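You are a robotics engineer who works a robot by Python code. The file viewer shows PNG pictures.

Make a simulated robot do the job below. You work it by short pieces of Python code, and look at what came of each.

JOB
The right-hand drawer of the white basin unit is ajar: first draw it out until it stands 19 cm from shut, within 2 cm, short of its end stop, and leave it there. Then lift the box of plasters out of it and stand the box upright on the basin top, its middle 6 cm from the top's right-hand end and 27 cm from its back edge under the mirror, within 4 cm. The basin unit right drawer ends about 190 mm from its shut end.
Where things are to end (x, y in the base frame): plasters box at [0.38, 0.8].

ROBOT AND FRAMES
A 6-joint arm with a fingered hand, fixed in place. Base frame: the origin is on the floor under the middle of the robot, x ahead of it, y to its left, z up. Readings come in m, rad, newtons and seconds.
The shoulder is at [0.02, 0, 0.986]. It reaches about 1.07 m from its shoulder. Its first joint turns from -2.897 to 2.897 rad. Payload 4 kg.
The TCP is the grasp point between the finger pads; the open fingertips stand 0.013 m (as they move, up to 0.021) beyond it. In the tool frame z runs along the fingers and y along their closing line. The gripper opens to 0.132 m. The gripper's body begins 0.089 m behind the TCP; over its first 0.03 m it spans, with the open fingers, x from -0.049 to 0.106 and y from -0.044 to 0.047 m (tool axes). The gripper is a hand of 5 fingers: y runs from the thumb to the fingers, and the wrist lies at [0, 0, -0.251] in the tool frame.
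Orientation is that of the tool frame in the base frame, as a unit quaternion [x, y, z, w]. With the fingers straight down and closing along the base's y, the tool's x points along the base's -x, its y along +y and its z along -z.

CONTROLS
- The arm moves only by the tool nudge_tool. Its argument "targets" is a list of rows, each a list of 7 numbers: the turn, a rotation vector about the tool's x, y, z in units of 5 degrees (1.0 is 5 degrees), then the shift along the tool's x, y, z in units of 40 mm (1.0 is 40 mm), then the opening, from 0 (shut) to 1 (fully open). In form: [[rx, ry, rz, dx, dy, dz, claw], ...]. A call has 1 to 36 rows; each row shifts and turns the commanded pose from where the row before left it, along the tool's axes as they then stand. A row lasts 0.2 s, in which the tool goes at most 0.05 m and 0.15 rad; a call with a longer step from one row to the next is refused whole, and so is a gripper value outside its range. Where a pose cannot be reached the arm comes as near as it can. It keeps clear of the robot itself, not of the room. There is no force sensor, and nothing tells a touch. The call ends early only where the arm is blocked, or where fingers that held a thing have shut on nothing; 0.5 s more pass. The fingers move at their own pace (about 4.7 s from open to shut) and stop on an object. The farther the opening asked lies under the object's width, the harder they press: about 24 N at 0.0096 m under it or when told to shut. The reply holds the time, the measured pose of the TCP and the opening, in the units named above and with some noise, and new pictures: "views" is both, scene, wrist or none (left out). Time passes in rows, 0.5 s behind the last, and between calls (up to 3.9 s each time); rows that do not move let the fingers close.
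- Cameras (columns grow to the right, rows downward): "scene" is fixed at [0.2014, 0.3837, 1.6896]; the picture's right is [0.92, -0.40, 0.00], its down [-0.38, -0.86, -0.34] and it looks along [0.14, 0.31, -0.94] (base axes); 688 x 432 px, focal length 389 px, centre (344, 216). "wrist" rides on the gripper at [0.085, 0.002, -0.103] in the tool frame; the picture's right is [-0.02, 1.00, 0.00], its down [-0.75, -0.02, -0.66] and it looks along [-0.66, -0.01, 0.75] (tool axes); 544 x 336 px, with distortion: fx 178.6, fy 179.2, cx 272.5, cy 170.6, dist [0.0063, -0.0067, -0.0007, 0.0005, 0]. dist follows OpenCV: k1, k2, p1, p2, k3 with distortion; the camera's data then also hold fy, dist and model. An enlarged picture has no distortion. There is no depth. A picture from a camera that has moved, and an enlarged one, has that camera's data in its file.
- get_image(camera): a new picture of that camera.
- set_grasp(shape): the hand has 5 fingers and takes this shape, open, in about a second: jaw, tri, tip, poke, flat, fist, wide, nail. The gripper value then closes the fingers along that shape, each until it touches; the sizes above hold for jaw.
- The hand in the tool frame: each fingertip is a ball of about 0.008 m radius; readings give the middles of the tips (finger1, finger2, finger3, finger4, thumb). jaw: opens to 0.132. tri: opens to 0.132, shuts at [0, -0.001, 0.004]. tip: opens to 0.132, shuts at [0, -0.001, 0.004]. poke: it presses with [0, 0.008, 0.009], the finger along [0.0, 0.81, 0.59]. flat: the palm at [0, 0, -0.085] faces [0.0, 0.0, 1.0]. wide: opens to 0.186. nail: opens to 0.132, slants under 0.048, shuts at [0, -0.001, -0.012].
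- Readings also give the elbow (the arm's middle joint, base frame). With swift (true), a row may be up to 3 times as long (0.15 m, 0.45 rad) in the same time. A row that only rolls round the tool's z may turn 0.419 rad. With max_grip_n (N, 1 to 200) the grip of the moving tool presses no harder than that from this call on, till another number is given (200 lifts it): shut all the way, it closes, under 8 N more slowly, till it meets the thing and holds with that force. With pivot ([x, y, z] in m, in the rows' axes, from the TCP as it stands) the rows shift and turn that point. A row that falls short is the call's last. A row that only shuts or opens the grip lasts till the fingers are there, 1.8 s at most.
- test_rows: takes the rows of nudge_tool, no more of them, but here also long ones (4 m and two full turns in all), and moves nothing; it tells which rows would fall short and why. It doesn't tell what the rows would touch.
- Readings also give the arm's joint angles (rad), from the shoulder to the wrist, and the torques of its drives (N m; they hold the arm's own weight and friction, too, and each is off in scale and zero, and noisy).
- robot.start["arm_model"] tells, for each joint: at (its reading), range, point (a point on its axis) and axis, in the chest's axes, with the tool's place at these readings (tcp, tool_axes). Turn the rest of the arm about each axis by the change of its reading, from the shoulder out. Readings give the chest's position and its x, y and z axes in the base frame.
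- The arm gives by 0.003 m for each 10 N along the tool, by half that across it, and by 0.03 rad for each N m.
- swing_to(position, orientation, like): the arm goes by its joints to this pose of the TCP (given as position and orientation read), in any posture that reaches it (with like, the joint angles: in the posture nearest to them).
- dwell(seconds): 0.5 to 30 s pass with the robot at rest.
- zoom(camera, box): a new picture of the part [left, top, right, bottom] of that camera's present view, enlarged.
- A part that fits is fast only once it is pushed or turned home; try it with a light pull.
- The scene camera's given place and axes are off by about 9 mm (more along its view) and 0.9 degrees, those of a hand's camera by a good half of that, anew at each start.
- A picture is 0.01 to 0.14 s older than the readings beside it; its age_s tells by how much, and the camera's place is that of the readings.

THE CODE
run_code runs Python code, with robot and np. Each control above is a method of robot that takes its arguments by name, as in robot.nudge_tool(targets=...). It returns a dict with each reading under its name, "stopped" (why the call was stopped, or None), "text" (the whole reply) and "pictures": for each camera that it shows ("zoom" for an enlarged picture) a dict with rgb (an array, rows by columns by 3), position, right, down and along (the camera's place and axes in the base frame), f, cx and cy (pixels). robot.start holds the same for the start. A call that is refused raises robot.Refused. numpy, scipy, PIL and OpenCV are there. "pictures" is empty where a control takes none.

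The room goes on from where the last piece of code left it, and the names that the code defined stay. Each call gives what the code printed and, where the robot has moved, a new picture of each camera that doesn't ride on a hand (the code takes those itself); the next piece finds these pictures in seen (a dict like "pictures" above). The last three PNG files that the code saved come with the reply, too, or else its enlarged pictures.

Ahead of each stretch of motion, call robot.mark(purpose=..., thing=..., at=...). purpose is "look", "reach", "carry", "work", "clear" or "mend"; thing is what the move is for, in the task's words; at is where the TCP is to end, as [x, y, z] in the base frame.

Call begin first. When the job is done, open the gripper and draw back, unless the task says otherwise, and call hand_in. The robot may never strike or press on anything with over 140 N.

Request:
begin()

```text
The code runs in /workdir/runs/start0.
t: 0.0
position: [0.3694, 0.4787, 1.1046]
orientation: [-0.001, 1.0, 0.001, 0.001]
gripper_width: 0.1319
shape: jaw
fingertips: [[0.0355, 0.0744, 0.005], [0.012, 0.0739, 0.0043], [-0.0119, 0.0738, 0.0049], [-0.0358, 0.0744, 0.0048], [-0.0001, -0.0771, 0.003]]
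joint angles: [-0.941, 0.45, 0.0, 1.293, 0.0, 1.398, -0.63]
joint torques: [2.78, -27.68, -0.41, -5.26, -0.04, 0.15, 0.67]
elbow: [0.1566, 0.1885, 1.3736]
chest position: [-0.0002, -0.0003, 0.9864]
chest axes: [[1.0, 0.0, 0.0], [0.0, 1.0, 0.0], [0.0, 0.0, 1.0]]
at 0 s; pictures: scene
```

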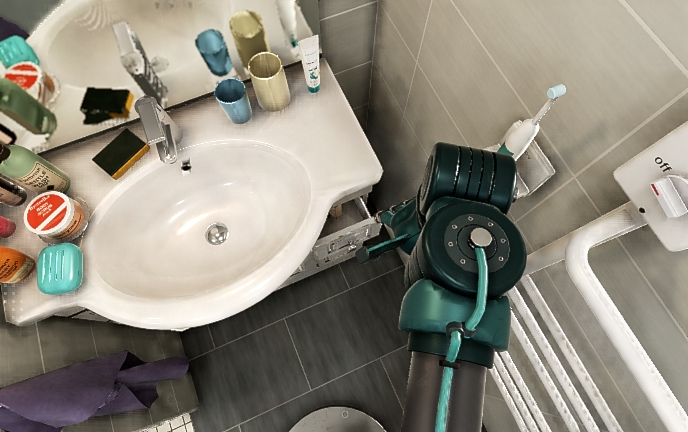

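```python
import json
from PIL import Image
print({k:(v if k!='pictures' else list(v.keys())) for k,v in robot.start.items()})
s=robot.get_image(camera='scene')['pictures']['scene']
print({k:v for k,v in s.items() if k!='rgb'})
Image.fromarray(s['rgb']).resize((1376,864),Image.LANCZOS).save('s.png')
r=robot.get_image(camera='wrist'); w=r['pictures']['wrist']
print({k:v for k,v in w.items() if k!='rgb'})
Image.fromarray(w['rgb']).resize((1088,672),Image.LANCZOS).save('w.png')
z=robot.zoom(camera='scene',box=[270,160,430,300])['pictures']['zoom']
print({k:(v if k!='rgb' else v.shape) for k,v in z.items()})
Image.fromarray(z['rgb']).save('z.png')
```

```text
{'stopped': None, 'text': 't: 0.0\nposition: [0.3694, 0.4787, 1.1046]\norientation: [-0.001, 1.0, 0.001, 0.001]\ngripper_width: 0.1319\nshape: jaw\nfingertips: [[0.0355, 0.0744, 0.005], [0.012, 0.0739, 0.0043], [-0.0119, 0.0738, 0.0049], [-0.0358, 0.0744, 0.0048], [-0.0001, -0.0771, 0.003]]\njoint angles: [-0.941, 0.45, 0.0, 1.293, 0.0, 1.398, -0.63]\njoint torques: [2.78, -27.68, -0.41, -5.26, -0.04, 0.15, 0.67]\nelbow: [0.1566, 0.1885, 1.3736]\nchest position: [-0.0002, -0.0003, 0.9864]\nchest axes: [[1.0, 0.0, 0.0], [0.0, 1.0, 0.0], [0.0, 0.0, 1.0]]', 't': 0.0, 'position': [0.3694, 0.4787, 1.1046], 'orientation': [-0.001, 1.0, 0.001, 0.001], 'gripper_width': 0.1319, 'shape': 'jaw', 'fingertips': [[0.0355, 0.0744, 0.005], [0.012, 0.0739, 0.0043], [-0.0119, 0.0738, 0.0049], [-0.0358, 0.0744, 0.0048], [-0.0001, -0.0771, 0.003]], 'joint angles': [-0.941, 0.45, 0.0, 1.293, 0.0, 1.398, -0.63], 'joint torques': [2.78, -27.68, -0.41, -5.26, -0.04, 0.15, 0.67], 'elbow': [0.1566, 0.1885, 1.3736], 'chest position': [-0.0002, -0.0003, 0.9864], 'chest axes': [[1.0, 0.0, 0.0], [0.0, 1.0, 0.0], [0.0, 0.0, 1.0]], 'pictures': ['scene',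 'wrist'], 'arm_model': {'at': [-0.94038, 0.44995, 0.0, 1.29364, -0.0007, 1.39783, -0.62971], 'range': [[-2.86234, 2.86234], [-1.46608, 2.05949], [0.0, 0.0], [0.03491, 2.56563], [-1.46608, 1.46608], [-2.00713, 2.00713], [-3.00197, 3.00197]], 'point': [[0.02, 0.0, -0.1761], [0.02, 0.0, 0.0], [0.055, 0.0479, 0.1228], [0.158, 0.1891, 0.3919], [0.3208, 0.4121, 0.3847], [0.3695, 0.479, 0.3702], [0.3695, 0.479, 0.3002]], 'axis': [[0.0, 0.0, -1.0], [-0.8077, 0.5895, 0.0], [0.0, 0.0, 0.0], [-0.8077, 0.5895, 0.0], [-0.1014, -0.1389, -0.9851], [-0.8082, 0.5889, 0.0001], [-0.0001, 0.0001, -1.0]], 'slides': [False, False, False, False, False, False, False], 'tcp': [0.3695, 0.4791, 0.1189], 'tool_axes': [[-1.0, 0.0, 0.0001], [0.0, 1.0, 0.0001], [-0.0001, 0.0001, -1.0]]}}
{'position': array([0.2014, 0.3837, 1.6896]), 'right': array([ 0.9151, -0.4033,  0.    ]), 'down': array([-0.3793, -0.8607, -0.3397]), 'along': array([ 0.137 ,  0.3109, -0.9405]), 'f': 389.0, 'cx': 344.0, 'cy': 216.0, 'age_s': 0.024}
{'position': array([0.284 , 0.4808, 1.2088]), 'right': array([ 0.0198,  0.9998, -0.0011]), 'down': array([ 0.7524, -0.0142,  0.6585]), 'along': array([ 0.6584, -0.0138, -0.7525]), 'f': 178.6, 'cx': 272.5, 'cy': 170.6, 'fy': 179.2, 'dist': array([ 0.0063, -0.0067, -0.0007,  0.0005,  0.    ]), 'model': 'radial', 'age_s': 0.043}
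{'position': array([0.2014, 0.3837, 1.6896]), 'right': array([ 0.9151, -0.4033,  0.    ]), 'down': array([-0.3793, -0.8607, -0.3397]), 'along': array([ 0.137 ,  0.3109, -0.9405]), 'f': 1200.4, 'cx': 325.5, 'cy': 172.8, 'age_s': 0.024, 'rgb': (432, 688, 3)}
at 0 s; pictures: s.png, w.png, z.png
```

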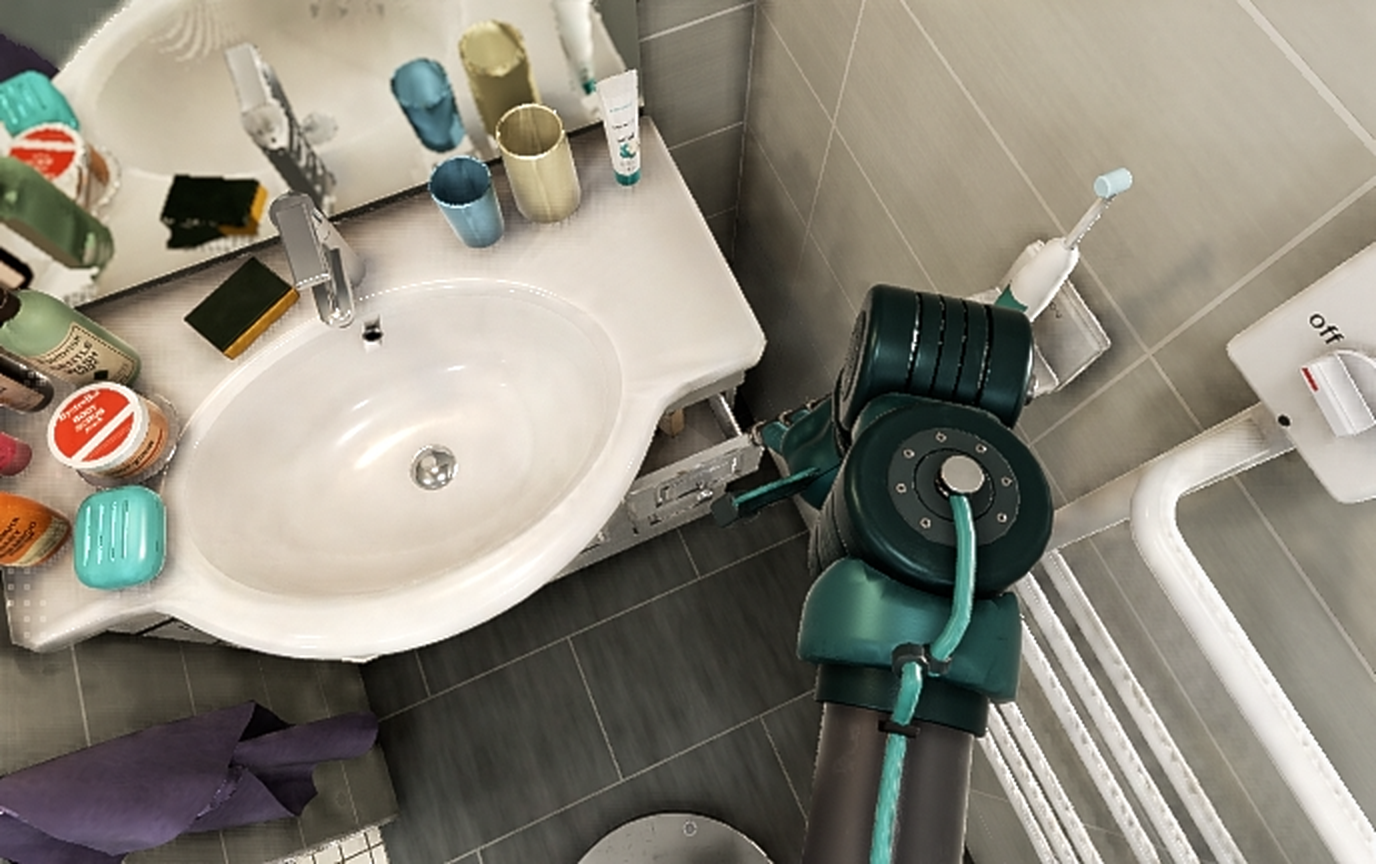

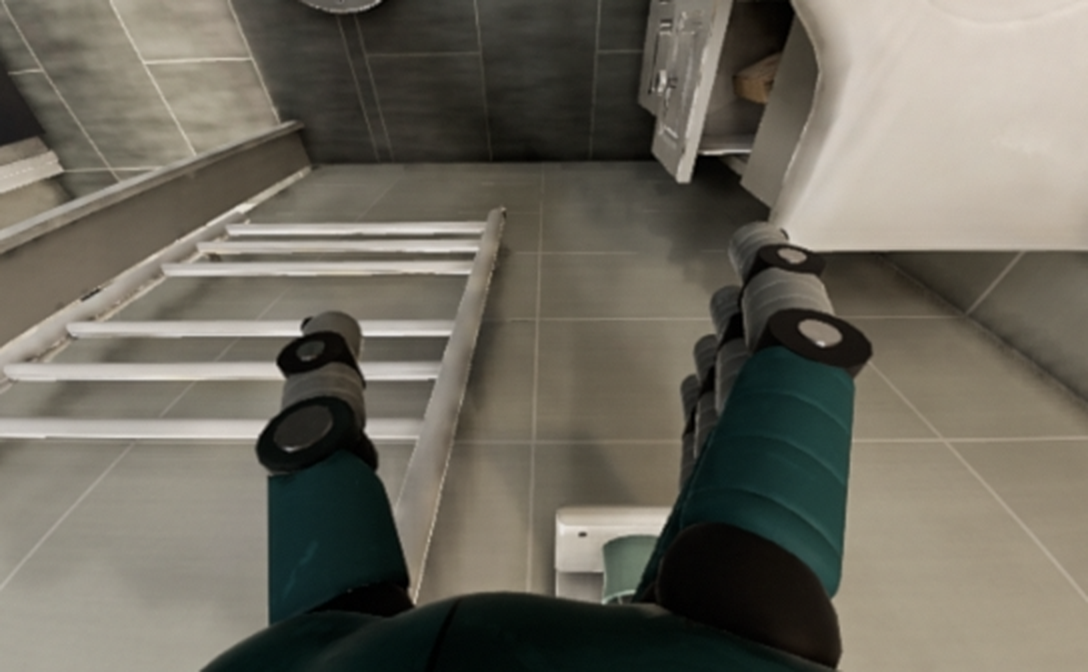

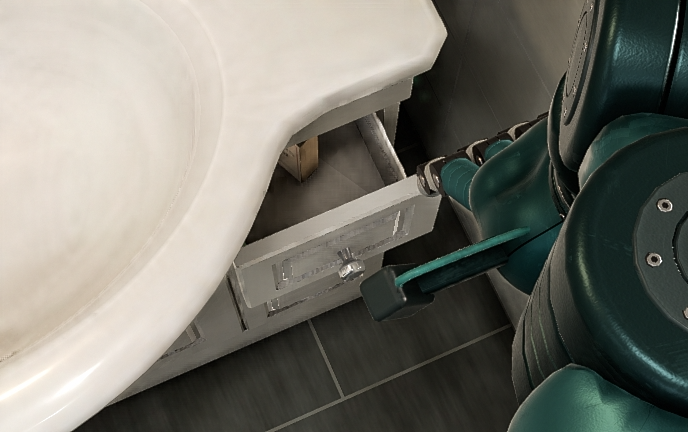

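```python
import cv2
from scipy.spatial.transform import Rotation as Rot
def ray(p,u,v):
    if 'dist' in p and p.get('dist') is not None:
        K=np.array([[p['f'],0,p['cx']],[0,p.get('fy',p['f']),p['cy']],[0,0,1]])
        x,y=cv2.undistortPoints(np.array([[[u,v]]],float),K,np.array(p['dist']))[0,0]
    else:
        x=(u-p['cx'])/p['f']; y=(v-p['cy'])/p.get('fy',p['f'])
    d=p['right']*x+p['down']*y+p['along']
    return np.array(p['position']),d/np.linalg.norm(d)
def tri(*rs):
    A=np.zeros((3,3));b=np.zeros(3)
    for o,d in rs:
        M=np.eye(3)-np.outer(d,d);A+=M;b+=M@o
    X=np.linalg.solve(A,b)
    return X,[float(np.linalg.norm(np.cross(X-o,d))) for o,d in rs]
def onp(r,ax,val):
    o,d=r; return o+d*(val-o[ax])/d[ax]
def proj(p,X):
    X=np.array(X)-p['position']; z=X@p['along']
    return np.array([p['cx']+p['f']*(X@p['right'])/z,p['cy']+p.get('fy',p['f'])*(X@p['down'])/z])
def zoom(cam,box,name,sc=2):
    z=robot.zoom(camera=cam,box=box)['pictures']['zoom']
    im=Image.fromarray(z['rgb']); im.resize((im.width*sc,im.height*sc),Image.LANCZOS).save(name)
    return z
zs1=zoom('scene',[295,185,405,275],'a.png')
zw1=zoom('wrist',[300,0,430,130],'b.png')
zs2=zoom('scene',[200,20,420,220],'c.png')
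for z in (zs1,zw1,zs2): print({k:(v if k!='rgb' else v.shape) for k,v in z.items()})
```

```text
{'position': array([0.2014, 0.3837, 1.6896]), 'right': array([ 0.9151, -0.4033,  0.    ]), 'down': array([-0.3793, -0.8607, -0.3397]), 'along': array([ 0.137 ,  0.3109, -0.9405]), 'f': 1867.3, 'cx': 315.2, 'cy': 148.8, 'age_s': 0.024, 'rgb': (432, 688, 3)}
{'position': array([0.284 , 0.4808, 1.2088]), 'right': array([ 0.0198,  0.9998, -0.0011]), 'down': array([ 0.7524, -0.0142,  0.6585]), 'along': array([ 0.6584, -0.0138, -0.7525]), 'f': 455.0, 'cx': 35.3, 'cy': 435.3, 'age_s': 0.043, 'rgb': (333, 544, 3)}
{'position': array([0.2014, 0.3837, 1.6896]), 'right': array([ 0.9151, -0.4033,  0.    ]), 'down': array([-0.3793, -0.8607, -0.3397]), 'along': array([ 0.137 ,  0.3109, -0.9405]), 'f': 840.3, 'cx': 417.4, 'cy': 423.4, 'age_s': 0.024, 'rgb': (432, 688, 3)}
at 0 s; pictures: a.png, b.png, c.png
```

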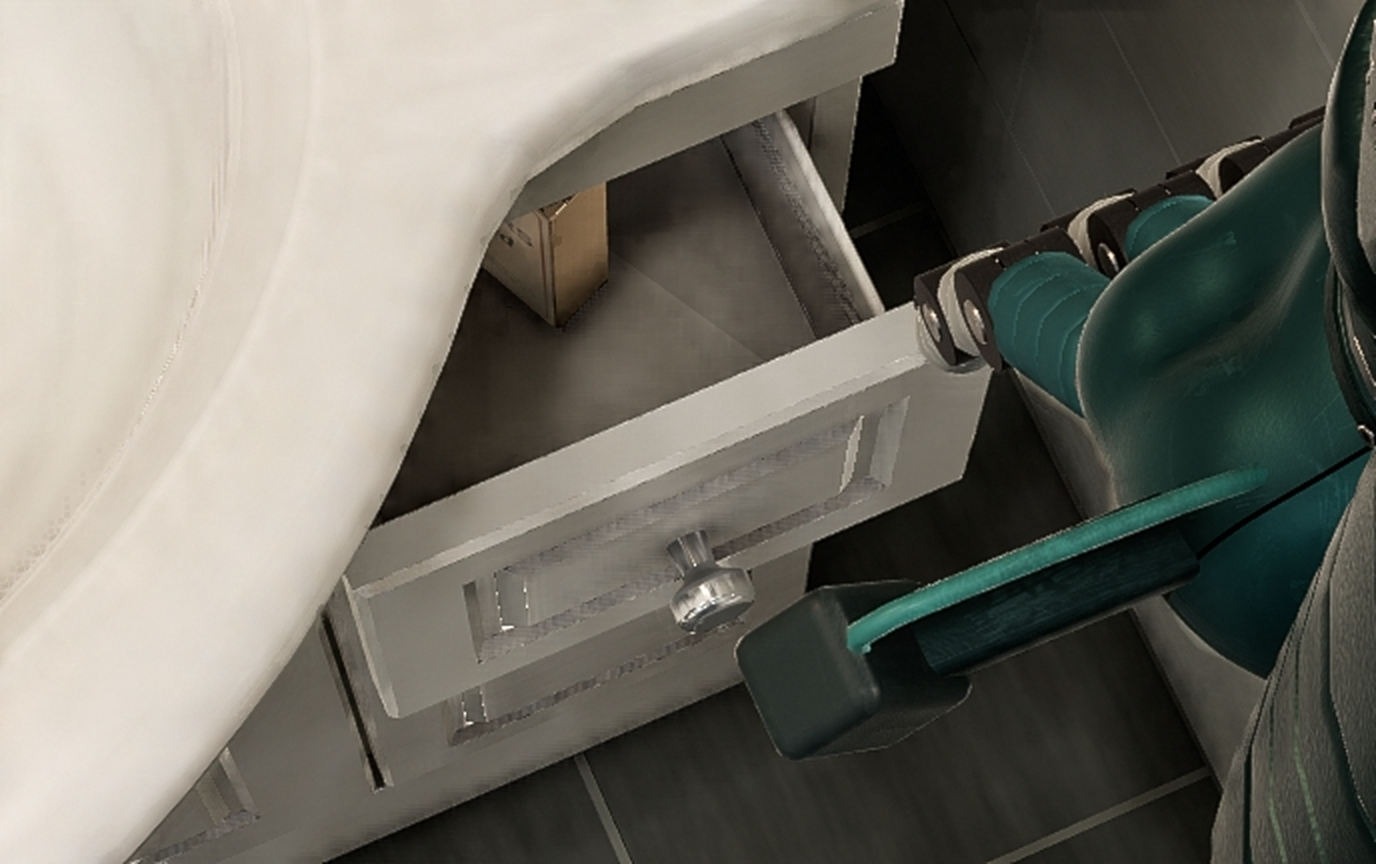

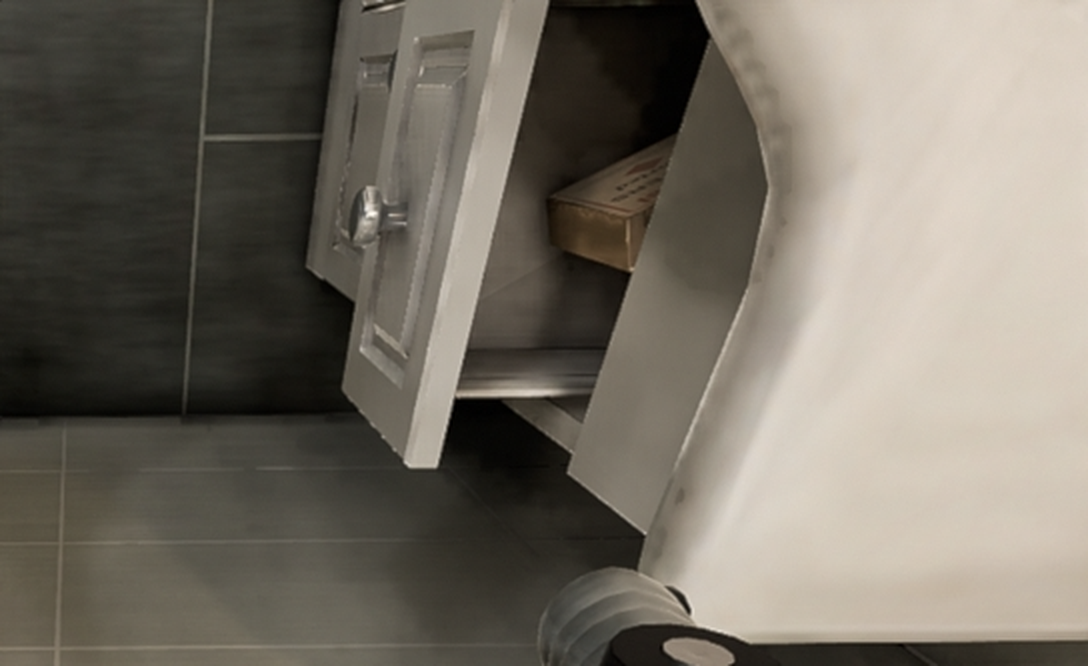

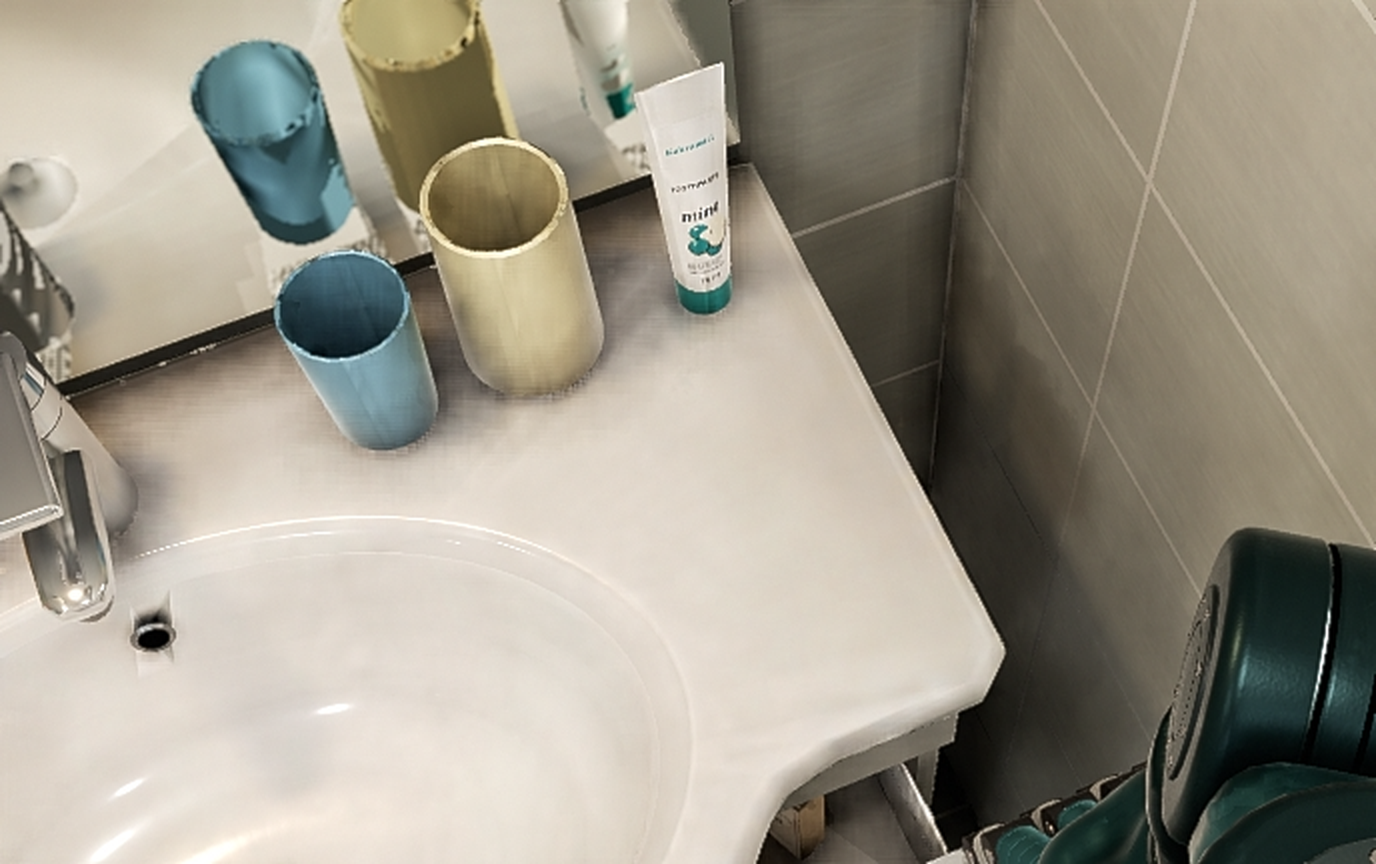

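```python
np.set_printoptions(precision=4,suppress=True)
def r2(p,u,v,sc=2): return ray(p,(u+.5)/sc-.5,(v+.5)/sc-.5)
pairs={'knob':((711,598),(366,216)),'knobbase':((688,540),(405,215)),'front_br':((962,478),(343,388)),
'box_b1':((556,327),(548,197)),'box_b2':((608,279),(551,245)),'apron_br':((894,63),(567,473)),'side/front':((885,312),(455,397)),'box_t1':((551,218),(630,218))}
for k,(a,b) in pairs.items(): print(k,*tri(r2(zs1,*a),r2(zw1,*b)))
print('tile',*tri(r2(s,622,779),r2(w,480,52)), onp(r2(s,622,779),2,0),onp(r2(w,480,52),2,0))
print('tile',*tri(r2(s,698,577),r2(zw1,204,138)), onp(r2(s,698,577),2,0),onp(r2(zw1,204,138),2,0))
print(onp(r2(s,570,636),2,0))
print('wall', onp(r2(zw1,185,414),2,0), onp(r2(w,490,161),2,0), onp(r2(w,320,164),2,0))
for zz in (0.8,0.83,0.85,0.87):
    print(zz,[onp(r2(zs2,*p),2,zz) for p in [(750,165),(1004,650),(985,700),(75,398)]], onp(r2(zw1,900,641),2,zz))
```

```text
knob [0.3599 0.677  0.4644] [0.002099609340538669, 0.002099609340538782]
knobbase [0.3539 0.6851 0.5211] [0.0012116680866689562, 0.001211668086669064]
front_br [0.4469 0.6656 0.5233] [0.0034559145924686094, 0.0034559145924685604]
box_b1 [0.3471 0.7764 0.5042] [0.00023080508633073127, 0.0002308050863308293]
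box_b2 [0.3699 0.7823 0.5129] [0.0013606438187258336, 0.0013606438187257275]
apron_br [0.4466 0.744  0.7017] [0.0033748353019385, 0.0033748353019386317]
side/front [0.4185 0.6877 0.6651] [0.00202136337214526, 0.002021363372145104]
box_t1 [0.3439 0.765  0.6376] [0.00096838870476569, 0.0009683887047656253]
tile [0.2248 0.4399 1.3921] [0.08498440248838719, 0.08498440248838729] [0.0309 0.325  0.    ] [0.3294 0.3059 0.    ]
tile [0.3257 0.6049 0.14  ] [0.006138537699925821, 0.006138537699925987] [0.3323 0.6297 0.    ] [0.336  0.6161 0.    ]
[0.0346 0.6253 0.    ]
wall [0.5997 0.613  0.    ] [0.5928 0.3002 0.    ] [ 0.591  -0.2343  0.    ]
0.8 [array([0.4725, 1.1383, 0.8   ]), array([0.4714, 0.7506, 0.8   ]), array([0.4473, 0.726 , 0.8   ]), array([0.0176, 1.1411, 0.8   ])] [0.5    0.8809 0.8   ]
0.83 [array([0.4633, 1.1129, 0.83  ]), array([0.4623, 0.7382, 0.83  ]), array([0.439 , 0.7144, 0.83  ]), array([0.0238, 1.1156, 0.83  ])] [0.4842 0.8516 0.83  ]
0.85 [array([0.4572, 1.0959, 0.85  ]), array([0.4563, 0.73  , 0.85  ]), array([0.4335, 0.7067, 0.85  ]), array([0.0279, 1.0986, 0.85  ])] [0.4736 0.832  0.85  ]
0.87 [array([0.4511, 1.0789, 0.87  ]), array([0.4502, 0.7217, 0.87  ]), array([0.428 , 0.6991, 0.87  ]), array([0.032 , 1.0815, 0.87  ])] [0.463  0.8124 0.87  ]
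at 0 s; pictures: none, as the robot has not moved
```

```python
from scipy.optimize import least_squares
lsd=cv2.createLineSegmentDetector(0)
def segs(p,minlen=40):
    g=cv2.cvtColor(p['rgb'],cv2.COLOR_RGB2GRAY)
    L=lsd.detect(g)[0]; out=[]
    if L is None: return out
    for l in L.reshape(-1,4):
        ln=np.hypot(l[2]-l[0],l[3]-l[1])
        if ln<minlen: continue
        d1=ray(p,l[0],l[1])[1];d2=ray(p,l[2],l[3])[1]
        n=np.cross(d1,d2);n/=np.linalg.norm(n);out.append((n,ln,l))
    return out
def manh(S):
    rv=np.zeros(3)
    for th in (0.04,0.02,0.01,0.006):
        N=Rot.from_rotvec(rv).apply(np.array([a[0] for a in S]));ln=np.array([a[1] for a in S])
        k=np.abs(N).argmin(1);e=np.sort(np.abs(N),1);m=(e[:,0]<th)&(e[:,1]>0.08)
        N0=np.array([a[0] for a in S])[m];kk=k[m];ww=(ln[m]/100)
        f=lambda r:(Rot.from_rotvec(r).apply(N0)[np.arange(len(kk)),kk])*ww
        o=least_squares(f,rv,loss='soft_l1',f_scale=0.001);rv=o.x
    cov=np.linalg.inv(o.jac.T@o.jac)*np.mean(o.fun**2)
    return rv,np.bincount(kk),np.sqrt(np.diag(cov))
S=segs(s)
for b in ([344,0,688,216],[344,216,688,432],[130,216,474,432],[200,0,544,216]):
    S+=segs(robot.zoom(camera='scene',box=b)['pictures']['zoom'],50)
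rvS,n,sd=manh(S);print('scene',np.degrees(rvS),n,np.degrees(sd))
W=segs(w,30)
for b in ([0,0,272,168],[272,0,544,168],[0,120,272,288],[272,120,544,288],[136,0,408,168],[136,120,408,288]):
    W+=segs(robot.zoom(camera='wrist',box=b)['pictures']['zoom'],40)
rvW,n,sd=manh(W);print('wrist',np.degrees(rvW),n,np.degrees(sd))
am=robot.start['arm_model'];CH=np.array([0,0,0.9862])
def fk(q):
    R=np.eye(3);t=np.zeros(3);pts=[];axs=[]
    for i in range(7):
        p=np.array(am['point'][i]);a=np.array(am['axis'][i])
        pts.append(R@p+t+CH);axs.append(R@a)
        if np.linalg.norm(a)>0:
            Ri=Rot.from_rotvec(a/np.linalg.norm(a)*(q[i]-am['at'][i])).as_matrix()
            t=t+R@(p-Ri@p);R=R@Ri
    return R@np.array(am['tcp'])+t+CH,R@np.array(am['tool_axes']).T,np.array(pts),np.array(axs)
idx=[0,1,3,4,5,6];rng=np.array(am['range'])
def ik(P,R,q0):
    def f(x):
        q=np.zeros(7);q[idx]=x;p,r,_,_=fk(q)
        return np.r_[p-P,0.3*Rot.from_matrix(r@R.T).as_rotvec()]
    o=least_squares(f,np.clip(np.array(q0)[idx],rng[idx,0]+1e-4,rng[idx,1]-1e-4),bounds=(rng[idx,0],rng[idx,1]));q=np.zeros(7);q[idx]=o.x
    return q,np.linalg.norm(o.fun)
def Rt(tilt,yaw=0):
    t=np.radians(tilt);z=np.array([0,np.sin(t),-np.cos(t)]);y=np.array([1.,0,0]);x=np.cross(y,z)
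    return Rot.from_euler('z',yaw,degrees=True).as_matrix()@np.c_[x,y,z]
q0=robot.start['joint angles']
for tl in (45,60,75,90):
  for P in ([0.345,0.645,0.6],[0.345,0.50,0.6]):
    q,e=ik(np.array(P),Rt(tl),q0);print(tl,P,q,round(e,4),fk(q)[2][3:6].round(3).tolist())
Image.fromarray(s['rgb']).save('s.png')
```

```text
scene [-0.4791  0.3581  0.0352] [27 92 26] [0.0515 0.0806 0.0305]
wrist [-0.184   0.327   0.5149] [ 61 112  45] [0.0679 0.0515 0.0516]
45 [0.345, 0.645, 0.6] [-0.8933  1.2224  0.      1.6641 -0.4938 -0.3627  0.8648] 0.0 [[0.297, 0.344, 1.103], [0.364, 0.428, 0.849], [0.345, 0.467, 0.778]]
45 [0.345, 0.5, 0.6] [-0.6645  1.19    0.      2.0191 -0.6887 -0.5039  0.4581] 0.0 [[0.364, 0.27, 1.118], [0.381, 0.283, 0.842], [0.345, 0.322, 0.778]]
60 [0.345, 0.645, 0.6] [-0.8077  1.3434  0.      1.6732 -0.8061 -0.5928  0.5973] 0.0 [[0.332, 0.327, 1.049], [0.384, 0.38, 0.783], [0.345, 0.427, 0.726]]
60 [0.345, 0.5, 0.6] [-0.5419  1.3661  0.      1.9975 -1.0874 -0.5774  0.0727] 0.0 [[0.408, 0.234, 1.039], [0.391, 0.223, 0.764], [0.345, 0.282, 0.726]]
75 [0.345, 0.645, 0.6] [-0.7404  1.523   0.      1.57   -1.1842 -0.6923  0.2916] 0.0 [[0.357, 0.308, 0.968], [0.396, 0.344, 0.697], [0.345, 0.402, 0.665]]
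75 [0.345, 0.5, 0.6] [-0.4674  1.5665  0.      1.8873 -1.4408 -0.5164 -0.2152] 0.0 [[0.426, 0.205, 0.948], [0.385, 0.184, 0.675], [0.345, 0.257, 0.665]]
90 [0.345, 0.645, 0.6] [-0.7177  1.7148  0.      1.3359 -1.4661 -0.7063  0.137 ] 0.0084 [[0.355, 0.292, 0.881], [0.404, 0.335, 0.613], [0.349, 0.398, 0.604]]
90 [0.345, 0.5, 0.6] [-0.4345  1.6205  0.      1.7114 -1.4661 -0.3794 -0.1338] 0.0584 [[0.43, 0.19, 0.923], [0.419, 0.185, 0.647], [0.382, 0.26, 0.639]]
at 0 s; pictures: s.png
```

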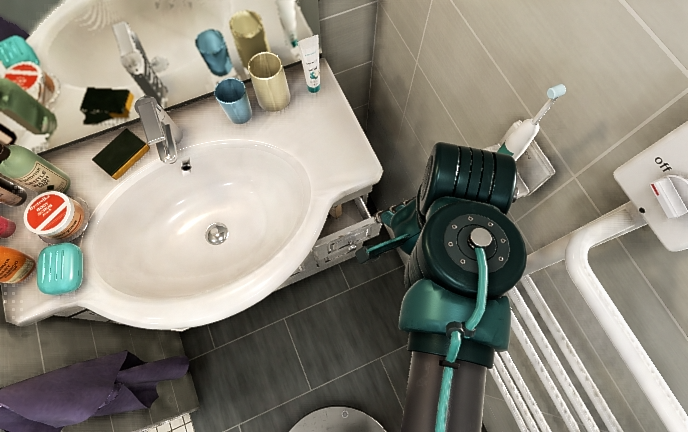

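```python
def camR(p): return np.c_[p['right'],p['down'],p['along']]
cal={'S':np.r_[camR(s).T@rvS,0,0,0],'W':np.r_[camR(w).T@rvW,0,0,0]}
def C(p,c=None):
    c=c or cal
    k='S' if np.linalg.norm(p['position']-s['position'])<1e-3 else 'W'
    R0=camR(p);R=R0@Rot.from_rotvec(c[k][:3]).as_matrix()
    q=dict(p);q['right'],q['down'],q['along']=R.T;q['position']=p['position']+R0@c[k][3:];return q
def rc(p,u,v,sc=2): return r2(C(p),u,v,sc)
for k,(a,b) in pairs.items(): print(k,*tri(rc(zs1,*a),rc(zw1,*b)))
print('tile', onp(rc(s,698,577),2,0),onp(rc(zw1,204,138),2,0))
print('wall', onp(rc(zw1,185,414),2,0), onp(rc(w,490,161),2,0), onp(rc(w,320,164),2,0))
for zz in (0.83,0.85,0.87,0.89):
    print(zz,[onp(rc(zs2,*p),2,zz) for p in [(750,165),(1004,650),(985,700),(75,398)]], onp(rc(zw1,900,641),2,zz))
print('rim',[onp(rc(s,*p),2,.84).round(3).tolist() for p in [(750,365),(665,410),(620,500),(560,570),(480,622),(370,658)]])
# radiator upright
for r_ in (rc(w,495,215),rc(w,410,520),rc(s,1160,520),rc(s,1340,830)):
    o,d=r_;print([onp(r_,0,x).round(3).tolist() for x in (0.48,0.5,0.52,0.54)])
z3=zoom('scene',[420,60,688,300],'a.png')
z4=zoom('wrist',[0,0,272,200],'b.png')
```

```text
knob [0.3435 0.6496 0.5499] [0.0018960631394807966, 0.0018960631394807199]
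knobbase [0.3366 0.6526 0.6182] [0.0021108137089253754, 0.002110813708925295]
front_br [0.4039 0.6185 0.6888] [0.0008160605325151536, 0.0008160605325150727]
box_b1 [0.3323 0.742  0.579 ] [0.0023854080353201013, 0.002385408035320221]
box_b2 [0.3522 0.7448 0.5941] [0.0028508057509017263, 0.002850805750901785]
apron_br [0.427  0.7182 0.7487] [0.0022100011002482477, 0.002210001100248392]
side/front [0.3928 0.6535 0.7521] [0.0013053978274362341, 0.001305397827436092]
box_t1 [0.3315 0.7372 0.6889] [0.002509222766515725, 0.002509222766515624]
tile [0.3213 0.6152 0.    ] [0.3278 0.6126 0.    ]
wall [0.591  0.6117 0.    ] [0.5872 0.2993 0.    ] [ 0.5907 -0.2357  0.    ]
0.83 [array([0.4552, 1.0994, 0.83  ]), array([0.4554, 0.7294, 0.83  ]), array([0.4323, 0.7058, 0.83  ]), array([0.019 , 1.1041, 0.83  ])] [0.4775 0.8499 0.83  ]
0.85 [array([0.4493, 1.0828, 0.85  ]), array([0.4495, 0.7213, 0.85  ]), array([0.4269, 0.6983, 0.85  ]), array([0.0232, 1.0874, 0.85  ])] [0.4673 0.8304 0.85  ]
0.87 [array([0.4434, 1.0661, 0.87  ]), array([0.4436, 0.7133, 0.87  ]), array([0.4216, 0.6908, 0.87  ]), array([0.0275, 1.0706, 0.87  ])] [0.4571 0.8109 0.87  ]
0.89 [array([0.4375, 1.0494, 0.89  ]), array([0.4377, 0.7052, 0.89  ]), array([0.4162, 0.6833, 0.89  ]), array([0.0317, 1.0538, 0.89  ])] [0.4468 0.7914 0.89  ]
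rim [[0.421, 0.705, 0.84], [0.305, 0.693, 0.84], [0.217, 0.614, 0.84], [0.127, 0.568, 0.84], [0.029, 0.55, 0.84], [-0.088, 0.562, 0.84]]
[[0.48, 0.405, 0.707], [0.5, 0.397, 0.656], [0.52, 0.389, 0.605], [0.54, 0.381, 0.554]]
[[0.48, 0.406, 1.127], [0.5, 0.398, 1.119], [0.52, 0.391, 1.11], [0.54, 0.383, 1.102]]
[[0.48, 0.367, 1.264], [0.5, 0.366, 1.233], [0.52, 0.365, 1.203], [0.54, 0.364, 1.172]]
[[0.48, 0.195, 1.248], [0.5, 0.182, 1.216], [0.52, 0.168, 1.184], [0.54, 0.155, 1.153]]
at 0 s; pictures: a.png, b.png
```

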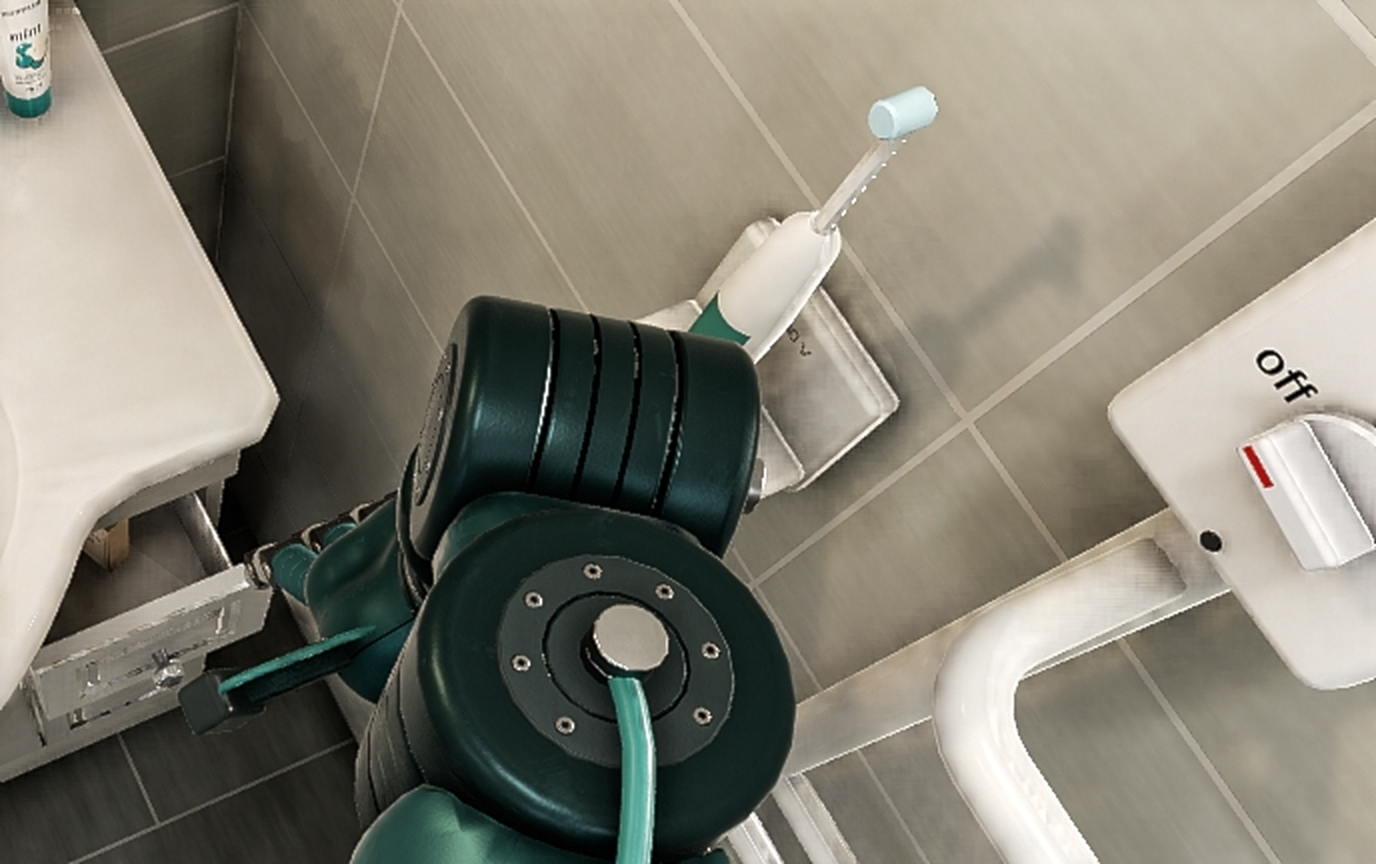

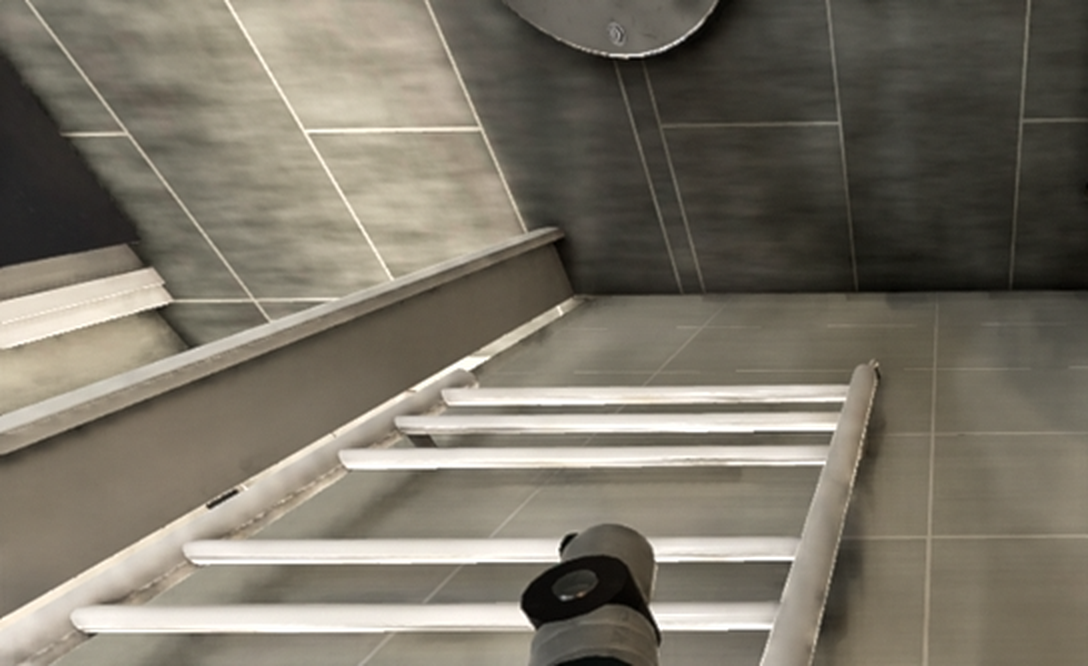

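```python
from scipy.interpolate import CubicSpline,PchipInterpolator
from scipy.spatial.transform import RotationSpline,Slerp
print('upright',[onp(rc(z3,880,700),0,x) for x in (.5,.53,.55)])
a=onp(rc(z3,1170,560),0,.525);print('rail',a,onp(rc(z3,972,700),2,a[2]),onp(rc(z3,1060,860),2,a[2]))
print('brush',[onp(rc(z3,890,115),0,x) for x in (.5,.53,.55)],[onp(rc(w,630,545),0,x) for x in (.5,.53,.55)])
cmd={'P':np.array(robot.start['position']),'R':Rot.from_quat(robot.start['orientation']).as_matrix(),'g':1.0,'q':np.array(q0)}
def path(wps,v=0.035,wv=0.11,ease=True,nmin=3):
    Ps=np.array([cmd['P']]+[np.array(a[0],float) for a in wps]);Rs=Rot.from_matrix([cmd['R']]+[a[1] for a in wps]);G=[cmd['g']]+[a[2] for a in wps]
    d=[max(np.linalg.norm(Ps[i+1]-Ps[i])/v,(Rs[i].inv()*Rs[i+1]).magnitude()/wv,1e-3) for i in range(len(wps))]
    T=np.r_[0,np.cumsum(d)]
    fp=PchipInterpolator(T,Ps) ;fr=RotationSpline(T,Rs) if len(wps)>1 else Slerp(T,Rs)
    n=max(int(np.ceil(T[-1]))+(2 if ease else 0),nmin)
    sp=np.ones(n)
    if ease and n>=5: sp[0]=sp[-1]=0.33;sp[1]=sp[-2]=0.7
    elif ease: sp[0]=sp[-1]=0.6
    t=np.minimum(np.cumsum(sp)/sp.sum()*T[-1],T[-1])
    return [(fp(x),fr(x).as_matrix(),float(np.interp(x,T,G))) for x in t]
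def rows(pp):
    P,R=cmd['P'],cmd['R'];out=[]
    for p,r,g in pp:
        out.append([*map(float,np.degrees(Rot.from_matrix(R.T@r).as_rotvec())/5),*map(float,R.T@(p-P)/0.04),float(np.clip(g,0,1))]);P,R=p,r
    return out
def show(r):
    R=Rot.from_quat(r['orientation']).as_matrix()
    print('t',r['t'],'stopped',r['stopped'],'pos',r['position'],'err',np.array(r['position'])-cmd['P'],'rot err',np.degrees(Rot.from_matrix(R@cmd['R'].T).as_rotvec()).round(2),'w',r['gripper_width'])
    print('tips',r['fingertips']);print('q',r['joint angles'],'tau',r['joint torques'])
def go(pp,**kw):
    r=robot.nudge_tool(targets=rows(pp),**kw)
    cmd['P'],cmd['R'],cmd['g']=pp[-1];cmd['q']=np.array(r['joint angles']);show(r);return r
def check(pp,step=2):
    q=cmd['q']
    for i,(p,R,g) in enumerate(pp):
        q,e=ik(p,R,q);pts=fk(q)[2]
        if i%step==0 or i==len(pp)-1:
            print(i,p.round(3),'e',round(e,4),'q',q[idx].round(2),'elb',pts[3].round(3),'j5',pts[4].round(3),'wr',pts[5].round(3),'fing',(p+R@[0,.111,0]).round(3))
    print(robot.test_rows(targets=rows(pp))['text'])
pp=path([([0.335,0.545,0.84],Rt(45),0.6)],wv=0.125)
check(pp)
```

```text
upright [array([0.5   , 0.3861, 1.1848]), array([0.53  , 0.3864, 1.1341]), array([0.55  , 0.3865, 1.1003])]
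rail [0.525  0.3868 1.3101] [0.4492 0.3753 1.3101] [0.4452 0.3293 1.3101]
brush [array([0.5   , 0.5293, 1.3525]), array([0.53  , 0.5439, 1.3186]), array([0.55  , 0.5536, 1.2961])] [array([0.5   , 0.5251, 1.1319]), array([0.53  , 0.5313, 1.1213]), array([0.55  , 0.5354, 1.1141])]
0 [0.369 0.48  1.098] e 0.0 q [-0.92  0.45  1.31 -0.1   1.37 -0.52] elb [0.162 0.186 1.378] j5 [0.329 0.406 1.366] wr [0.372 0.476 1.35 ] fing [0.372 0.591 1.1  ]
2 [0.364 0.488 1.066] e 0.0 q [-0.85  0.46  1.39 -0.39  1.24 -0.14] elb [0.178 0.18  1.375] j5 [0.358 0.386 1.337] wr [0.384 0.463 1.316] fing [0.388 0.596 1.075]
4 [0.36  0.498 1.029] e 0.0 q [-0.81  0.48  1.5  -0.5   1.05  0.11] elb [0.189 0.176 1.372] j5 [0.374 0.369 1.301] wr [0.392 0.446 1.272] fing [0.406 0.597 1.044]
6 [0.355 0.507 0.991] e 0.0 q [-0.77  0.49  1.62 -0.53  0.84  0.28] elb [0.198 0.174 1.369] j5 [0.38  0.353 1.263] wr [0.394 0.426 1.226] fing [0.423 0.593 1.009]
8 [0.35  0.517 0.953] e 0.0 q [-0.75  0.51  1.75 -0.54  0.61  0.42] elb [0.207 0.175 1.364] j5 [0.379 0.338 1.222] wr [0.39  0.407 1.176] fing [0.436 0.585 0.971]
10 [0.345 0.526 0.916] e 0.0 q [-0.75  0.54  1.88 -0.55  0.36  0.56] elb [0.217 0.182 1.356] j5 [0.372 0.326 1.178] wr [0.378 0.39  1.125] fing [0.444 0.573 0.931]
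12 [0.34  0.535 0.878] e 0.0 q [-0.75  0.59  1.99 -0.54  0.1   0.69] elb [0.229 0.195 1.342] j5 [0.361 0.318 1.132] wr [0.359 0.376 1.072] fing [0.448 0.559 0.887]
14 [0.336 0.543 0.846] e 0.0 q [-0.77  0.65  2.07 -0.54 -0.14  0.81] elb [0.241 0.213 1.324] j5 [0.348 0.317 1.092] wr [0.339 0.368 1.026] fing [0.447 0.547 0.848]
15 [0.335 0.545 0.84 ] e 0.0 q [-0.77  0.66  2.08 -0.54 -0.18  0.83] elb [0.243 0.217 1.32 ] j5 [0.345 0.317 1.084] wr [0.335 0.367 1.018] fing [0.446 0.545 0.84 ]
every row is in reach
fingertips at the last pose, as now bent (base frame): [[0.409, 0.573, 0.861], [0.409, 0.557, 0.845], [0.409, 0.54, 0.828], [0.409, 0.524, 0.812], [0.259, 0.547, 0.838]]
at 0 s; pictures: scene
```

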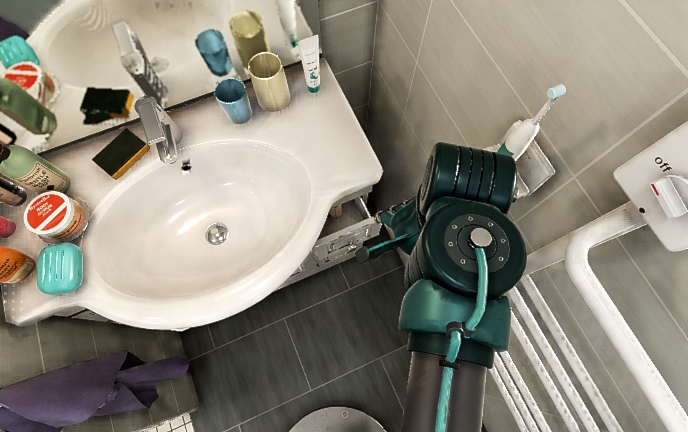

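```python
def mid(Ra,Rb,f): return Slerp([0,1],Rot.from_matrix([Ra,Rb]))(f).as_matrix()
R1=Rt(50)
pp=path([([0.325,0.51,1.01],mid(cmd['R'],R1,0.3),0.9),([0.33,0.555,0.80],R1,0.5)],wv=0.125)
check(pp)
print(np.abs(np.array(rows(pp))).max(0), max(np.linalg.norm(r[:3]) for r in rows(pp))*np.radians(5))
for tl,yw in ((60,0),(65,0),(70,0),(70,-10),(75,-10),(80,-15)):
  for P in ([0.34,0.645,0.6],[0.34,0.53,0.6],[0.34,0.50,0.62]):
    q,e=ik(np.array(P),Rt(tl,yw),q0);print(tl,yw,P,q[idx].round(2),round(e,4),fk(q)[2][3:6].round(3).tolist())
```

```text
0 [0.365 0.481 1.098] e 0.0 q [-0.93  0.45  1.32 -0.1   1.37 -0.52] elb [0.16  0.186 1.379] j5 [0.326 0.406 1.365] wr [0.368 0.477 1.349] fing [0.368 0.592 1.099]
2 [0.343 0.494 1.062] e 0.0 q [-0.89  0.45  1.43 -0.37  1.21 -0.14] elb [0.167 0.18  1.379] j5 [0.339 0.391 1.335] wr [0.363 0.468 1.311] fing [0.365 0.602 1.071]
4 [0.326 0.507 1.02 ] e 0.0 q [-0.86  0.45  1.57 -0.47  1.    0.09] elb [0.173 0.178 1.378] j5 [0.345 0.378 1.296] wr [0.361 0.454 1.263] fing [0.369 0.608 1.036]
6 [0.325 0.518 0.979] e 0.0 q [-0.82  0.48  1.68 -0.52  0.78  0.25] elb [0.187 0.18  1.371] j5 [0.357 0.363 1.253] wr [0.368 0.436 1.212] fing [0.389 0.607 0.999]
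8 [0.325 0.528 0.939] e 0.0 q [-0.79  0.52  1.79 -0.54  0.55  0.37] elb [0.203 0.185 1.361] j5 [0.364 0.348 1.207] wr [0.37  0.416 1.159] fing [0.406 0.601 0.959]
10 [0.326 0.538 0.899] e 0.0 q [-0.77  0.57  1.9  -0.56  0.3   0.48] elb [0.22  0.194 1.347] j5 [0.365 0.335 1.159] wr [0.366 0.398 1.104] fing [0.421 0.592 0.916]
12 [0.327 0.546 0.859] e 0.0 q [-0.76  0.64  1.99 -0.59  0.04  0.58] elb [0.24  0.209 1.327] j5 [0.363 0.324 1.108] wr [0.355 0.382 1.047] fing [0.432 0.579 0.872]
14 [0.329 0.552 0.82 ] e 0.0 q [-0.76  0.73  2.07 -0.62 -0.22  0.68] elb [0.262 0.228 1.299] j5 [0.356 0.317 1.055] wr [0.34  0.368 0.99 ] fing [0.439 0.563 0.825]
16 [0.33  0.555 0.8  ] e 0.0 q [-0.76  0.78  2.1  -0.63 -0.35  0.73] elb [0.273 0.24  1.281] j5 [0.352 0.315 1.027] wr [0.33  0.363 0.962] fing [0.441 0.555 0.8  ]
every row is in reach
fingertips at the last pose, as now bent (base frame): [[0.404, 0.581, 0.823], [0.404, 0.566, 0.805], [0.404, 0.551, 0.787], [0.404, 0.536, 0.769], [0.254, 0.557, 0.798]]
[0.5169 0.5181 1.1143 0.3159 0.1275 0.5576 0.9927] 0.11633715578084015
60 0 [0.34, 0.645, 0.6] [-0.81  1.34  1.68 -0.81 -0.6   0.6 ] 0.0 [[0.33, 0.329, 1.05], [0.379, 0.381, 0.783], [0.34, 0.427, 0.726]]
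60 0 [0.34, 0.53, 0.6] [-0.61  1.36  1.95 -1.04 -0.61  0.17] 0.0 [[0.391, 0.26, 1.043], [0.387, 0.257, 0.767], [0.34, 0.312, 0.726]]
60 0 [0.34, 0.5, 0.62] [-0.55  1.32  2.04 -1.09 -0.58  0.07] 0.0 [[0.405, 0.235, 1.059], [0.386, 0.223, 0.784], [0.34, 0.282, 0.746]]
65 0 [0.34, 0.645, 0.6] [-0.79  1.4   1.66 -0.93 -0.65  0.49] 0.0 [[0.341, 0.322, 1.025], [0.385, 0.367, 0.756], [0.34, 0.417, 0.706]]
65 0 [0.34, 0.53, 0.6] [-0.58  1.42  1.92 -1.18 -0.61  0.05] 0.0 [[0.401, 0.25, 1.013], [0.388, 0.241, 0.738], [0.34, 0.302, 0.706]]
65 0 [0.34, 0.5, 0.62] [-0.52  1.39  2.02 -1.22 -0.58 -0.05] 0.0 [[0.415, 0.224, 1.028], [0.386, 0.207, 0.754], [0.34, 0.272, 0.726]]
70 0 [0.34, 0.645, 0.6] [-0.77  1.46  1.63 -1.06 -0.68  0.38] 0.0 [[0.349, 0.316, 0.997], [0.389, 0.354, 0.727], [0.34, 0.409, 0.686]]
70 0 [0.34, 0.53, 0.6] [-0.56  1.49  1.89 -1.31 -0.6  -0.05] 0.0 [[0.408, 0.241, 0.982], [0.387, 0.228, 0.707], [0.34, 0.294, 0.686]]
70 0 [0.34, 0.5, 0.62] [-0.49  1.46  1.99 -1.34 -0.55 -0.15] 0.0 [[0.422, 0.215, 0.997], [0.384, 0.194, 0.724], [0.34, 0.264, 0.706]]
70 -10 [0.34, 0.645, 0.6] [-0.84  1.44  1.71 -0.98 -0.93  0.48] 0.0 [[0.326, 0.338, 1.006], [0.351, 0.366, 0.733], [0.299, 0.412, 0.686]]
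70 -10 [0.34, 0.53, 0.6] [-0.61  1.52  1.96 -1.42 -0.84 -0.12] 0.0 [[0.393, 0.262, 0.969], [0.35, 0.232, 0.698], [0.299, 0.297, 0.686]]
70 -10 [0.34, 0.5, 0.62] [-0.55  1.49  2.06 -1.47 -0.78 -0.23] 0.0034 [[0.41, 0.237, 0.982], [0.348, 0.199, 0.716], [0.302, 0.269, 0.708]]
75 -10 [0.34, 0.645, 0.6] [-0.81  1.51  1.67 -1.16 -0.95  0.32] 0.0 [[0.333, 0.332, 0.973], [0.355, 0.354, 0.698], [0.298, 0.406, 0.665]]
75 -10 [0.34, 0.53, 0.6] [-0.6   1.55  1.91 -1.47 -0.79 -0.15] 0.0138 [[0.397, 0.256, 0.953], [0.358, 0.229, 0.681], [0.309, 0.297, 0.673]]
75 -10 [0.34, 0.5, 0.62] [-0.53  1.51  2.01 -1.47 -0.72 -0.21] 0.0226 [[0.415, 0.229, 0.976], [0.361, 0.198, 0.706], [0.317, 0.269, 0.698]]
80 -15 [0.34, 0.645, 0.6] [-0.84  1.59  1.63 -1.33 -1.09  0.18] 0.0 [[0.324, 0.337, 0.939], [0.338, 0.352, 0.664], [0.276, 0.406, 0.644]]
80 -15 [0.34, 0.53, 0.6] [-0.62  1.56  1.87 -1.47 -0.87 -0.1 ] 0.0432 [[0.389, 0.266, 0.95], [0.358, 0.244, 0.677], [0.307, 0.31, 0.668]]
80 -15 [0.34, 0.5, 0.62] [-0.55  1.51  1.97 -1.47 -0.78 -0.16] 0.0535 [[0.41, 0.238, 0.975], [0.364, 0.21, 0.704], [0.318, 0.28, 0.696]]
at 0 s; pictures: scene
```

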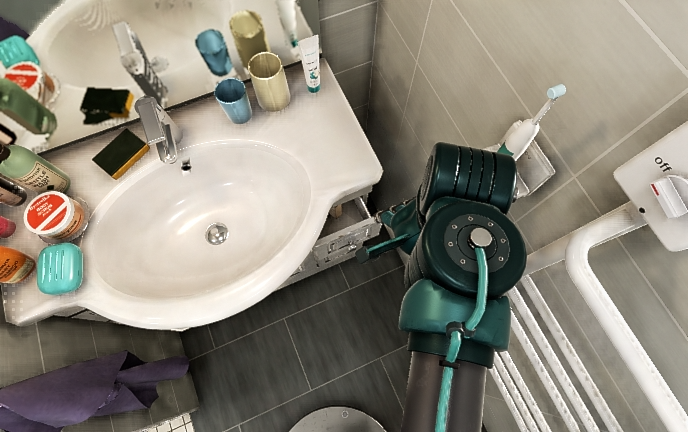

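```python
robot.mark(purpose='reach',thing='knob of the right-hand drawer',at=[0.34,0.635,0.62])
r=robot.set_grasp(shape='tri');show(r)
r=go(pp,views='wrist')
def save(p,name,sc=2):
    im=Image.fromarray(p['rgb']); im.resize((im.width*sc,im.height*sc),Image.LANCZOS).save(name)
w2=robot.get_image(camera='wrist')['pictures']['wrist'];save(w2,'w.png')
```

```text
t 0.9 stopped None pos [0.3694, 0.4787, 1.1046] err [0. 0. 0.] rot err [0. 0. 0.] w 0.132
tips [[0.0345, 0.1014, -0.0109], [0.012, 0.0739, 0.0043], [-0.0119, 0.0738, 0.0049], [-0.035, 0.1015, -0.011], [-0.0001, -0.0771, 0.003]]
q [-0.941, 0.45, 0.0, 1.293, -0.002, 1.398, -0.63] tau [2.75, -25.73, -0.03, -4.85, -0.1, -0.01, 0.72]
t 4.8 stopped None pos [0.3312, 0.5546, 0.8009] err [ 0.0012 -0.0004  0.0009] rot err [-0.13  0.07 -0.15] w 0.0684
tips [[0.0357, 0.0996, -0.0105], [0.0115, 0.0419, 0.0047], [-0.012, 0.0419, 0.0049], [-0.0352, 0.1005, -0.0095], [0.0007, -0.0444, 0.0031]]
q [-0.761, 0.777, 0.0, 2.103, -0.628, -0.351, 0.733] tau [3.23, -29.83, 0.78, -0.23, -1.29, -0.59, 0.56]
at 5 s; pictures: scene, w.png
```

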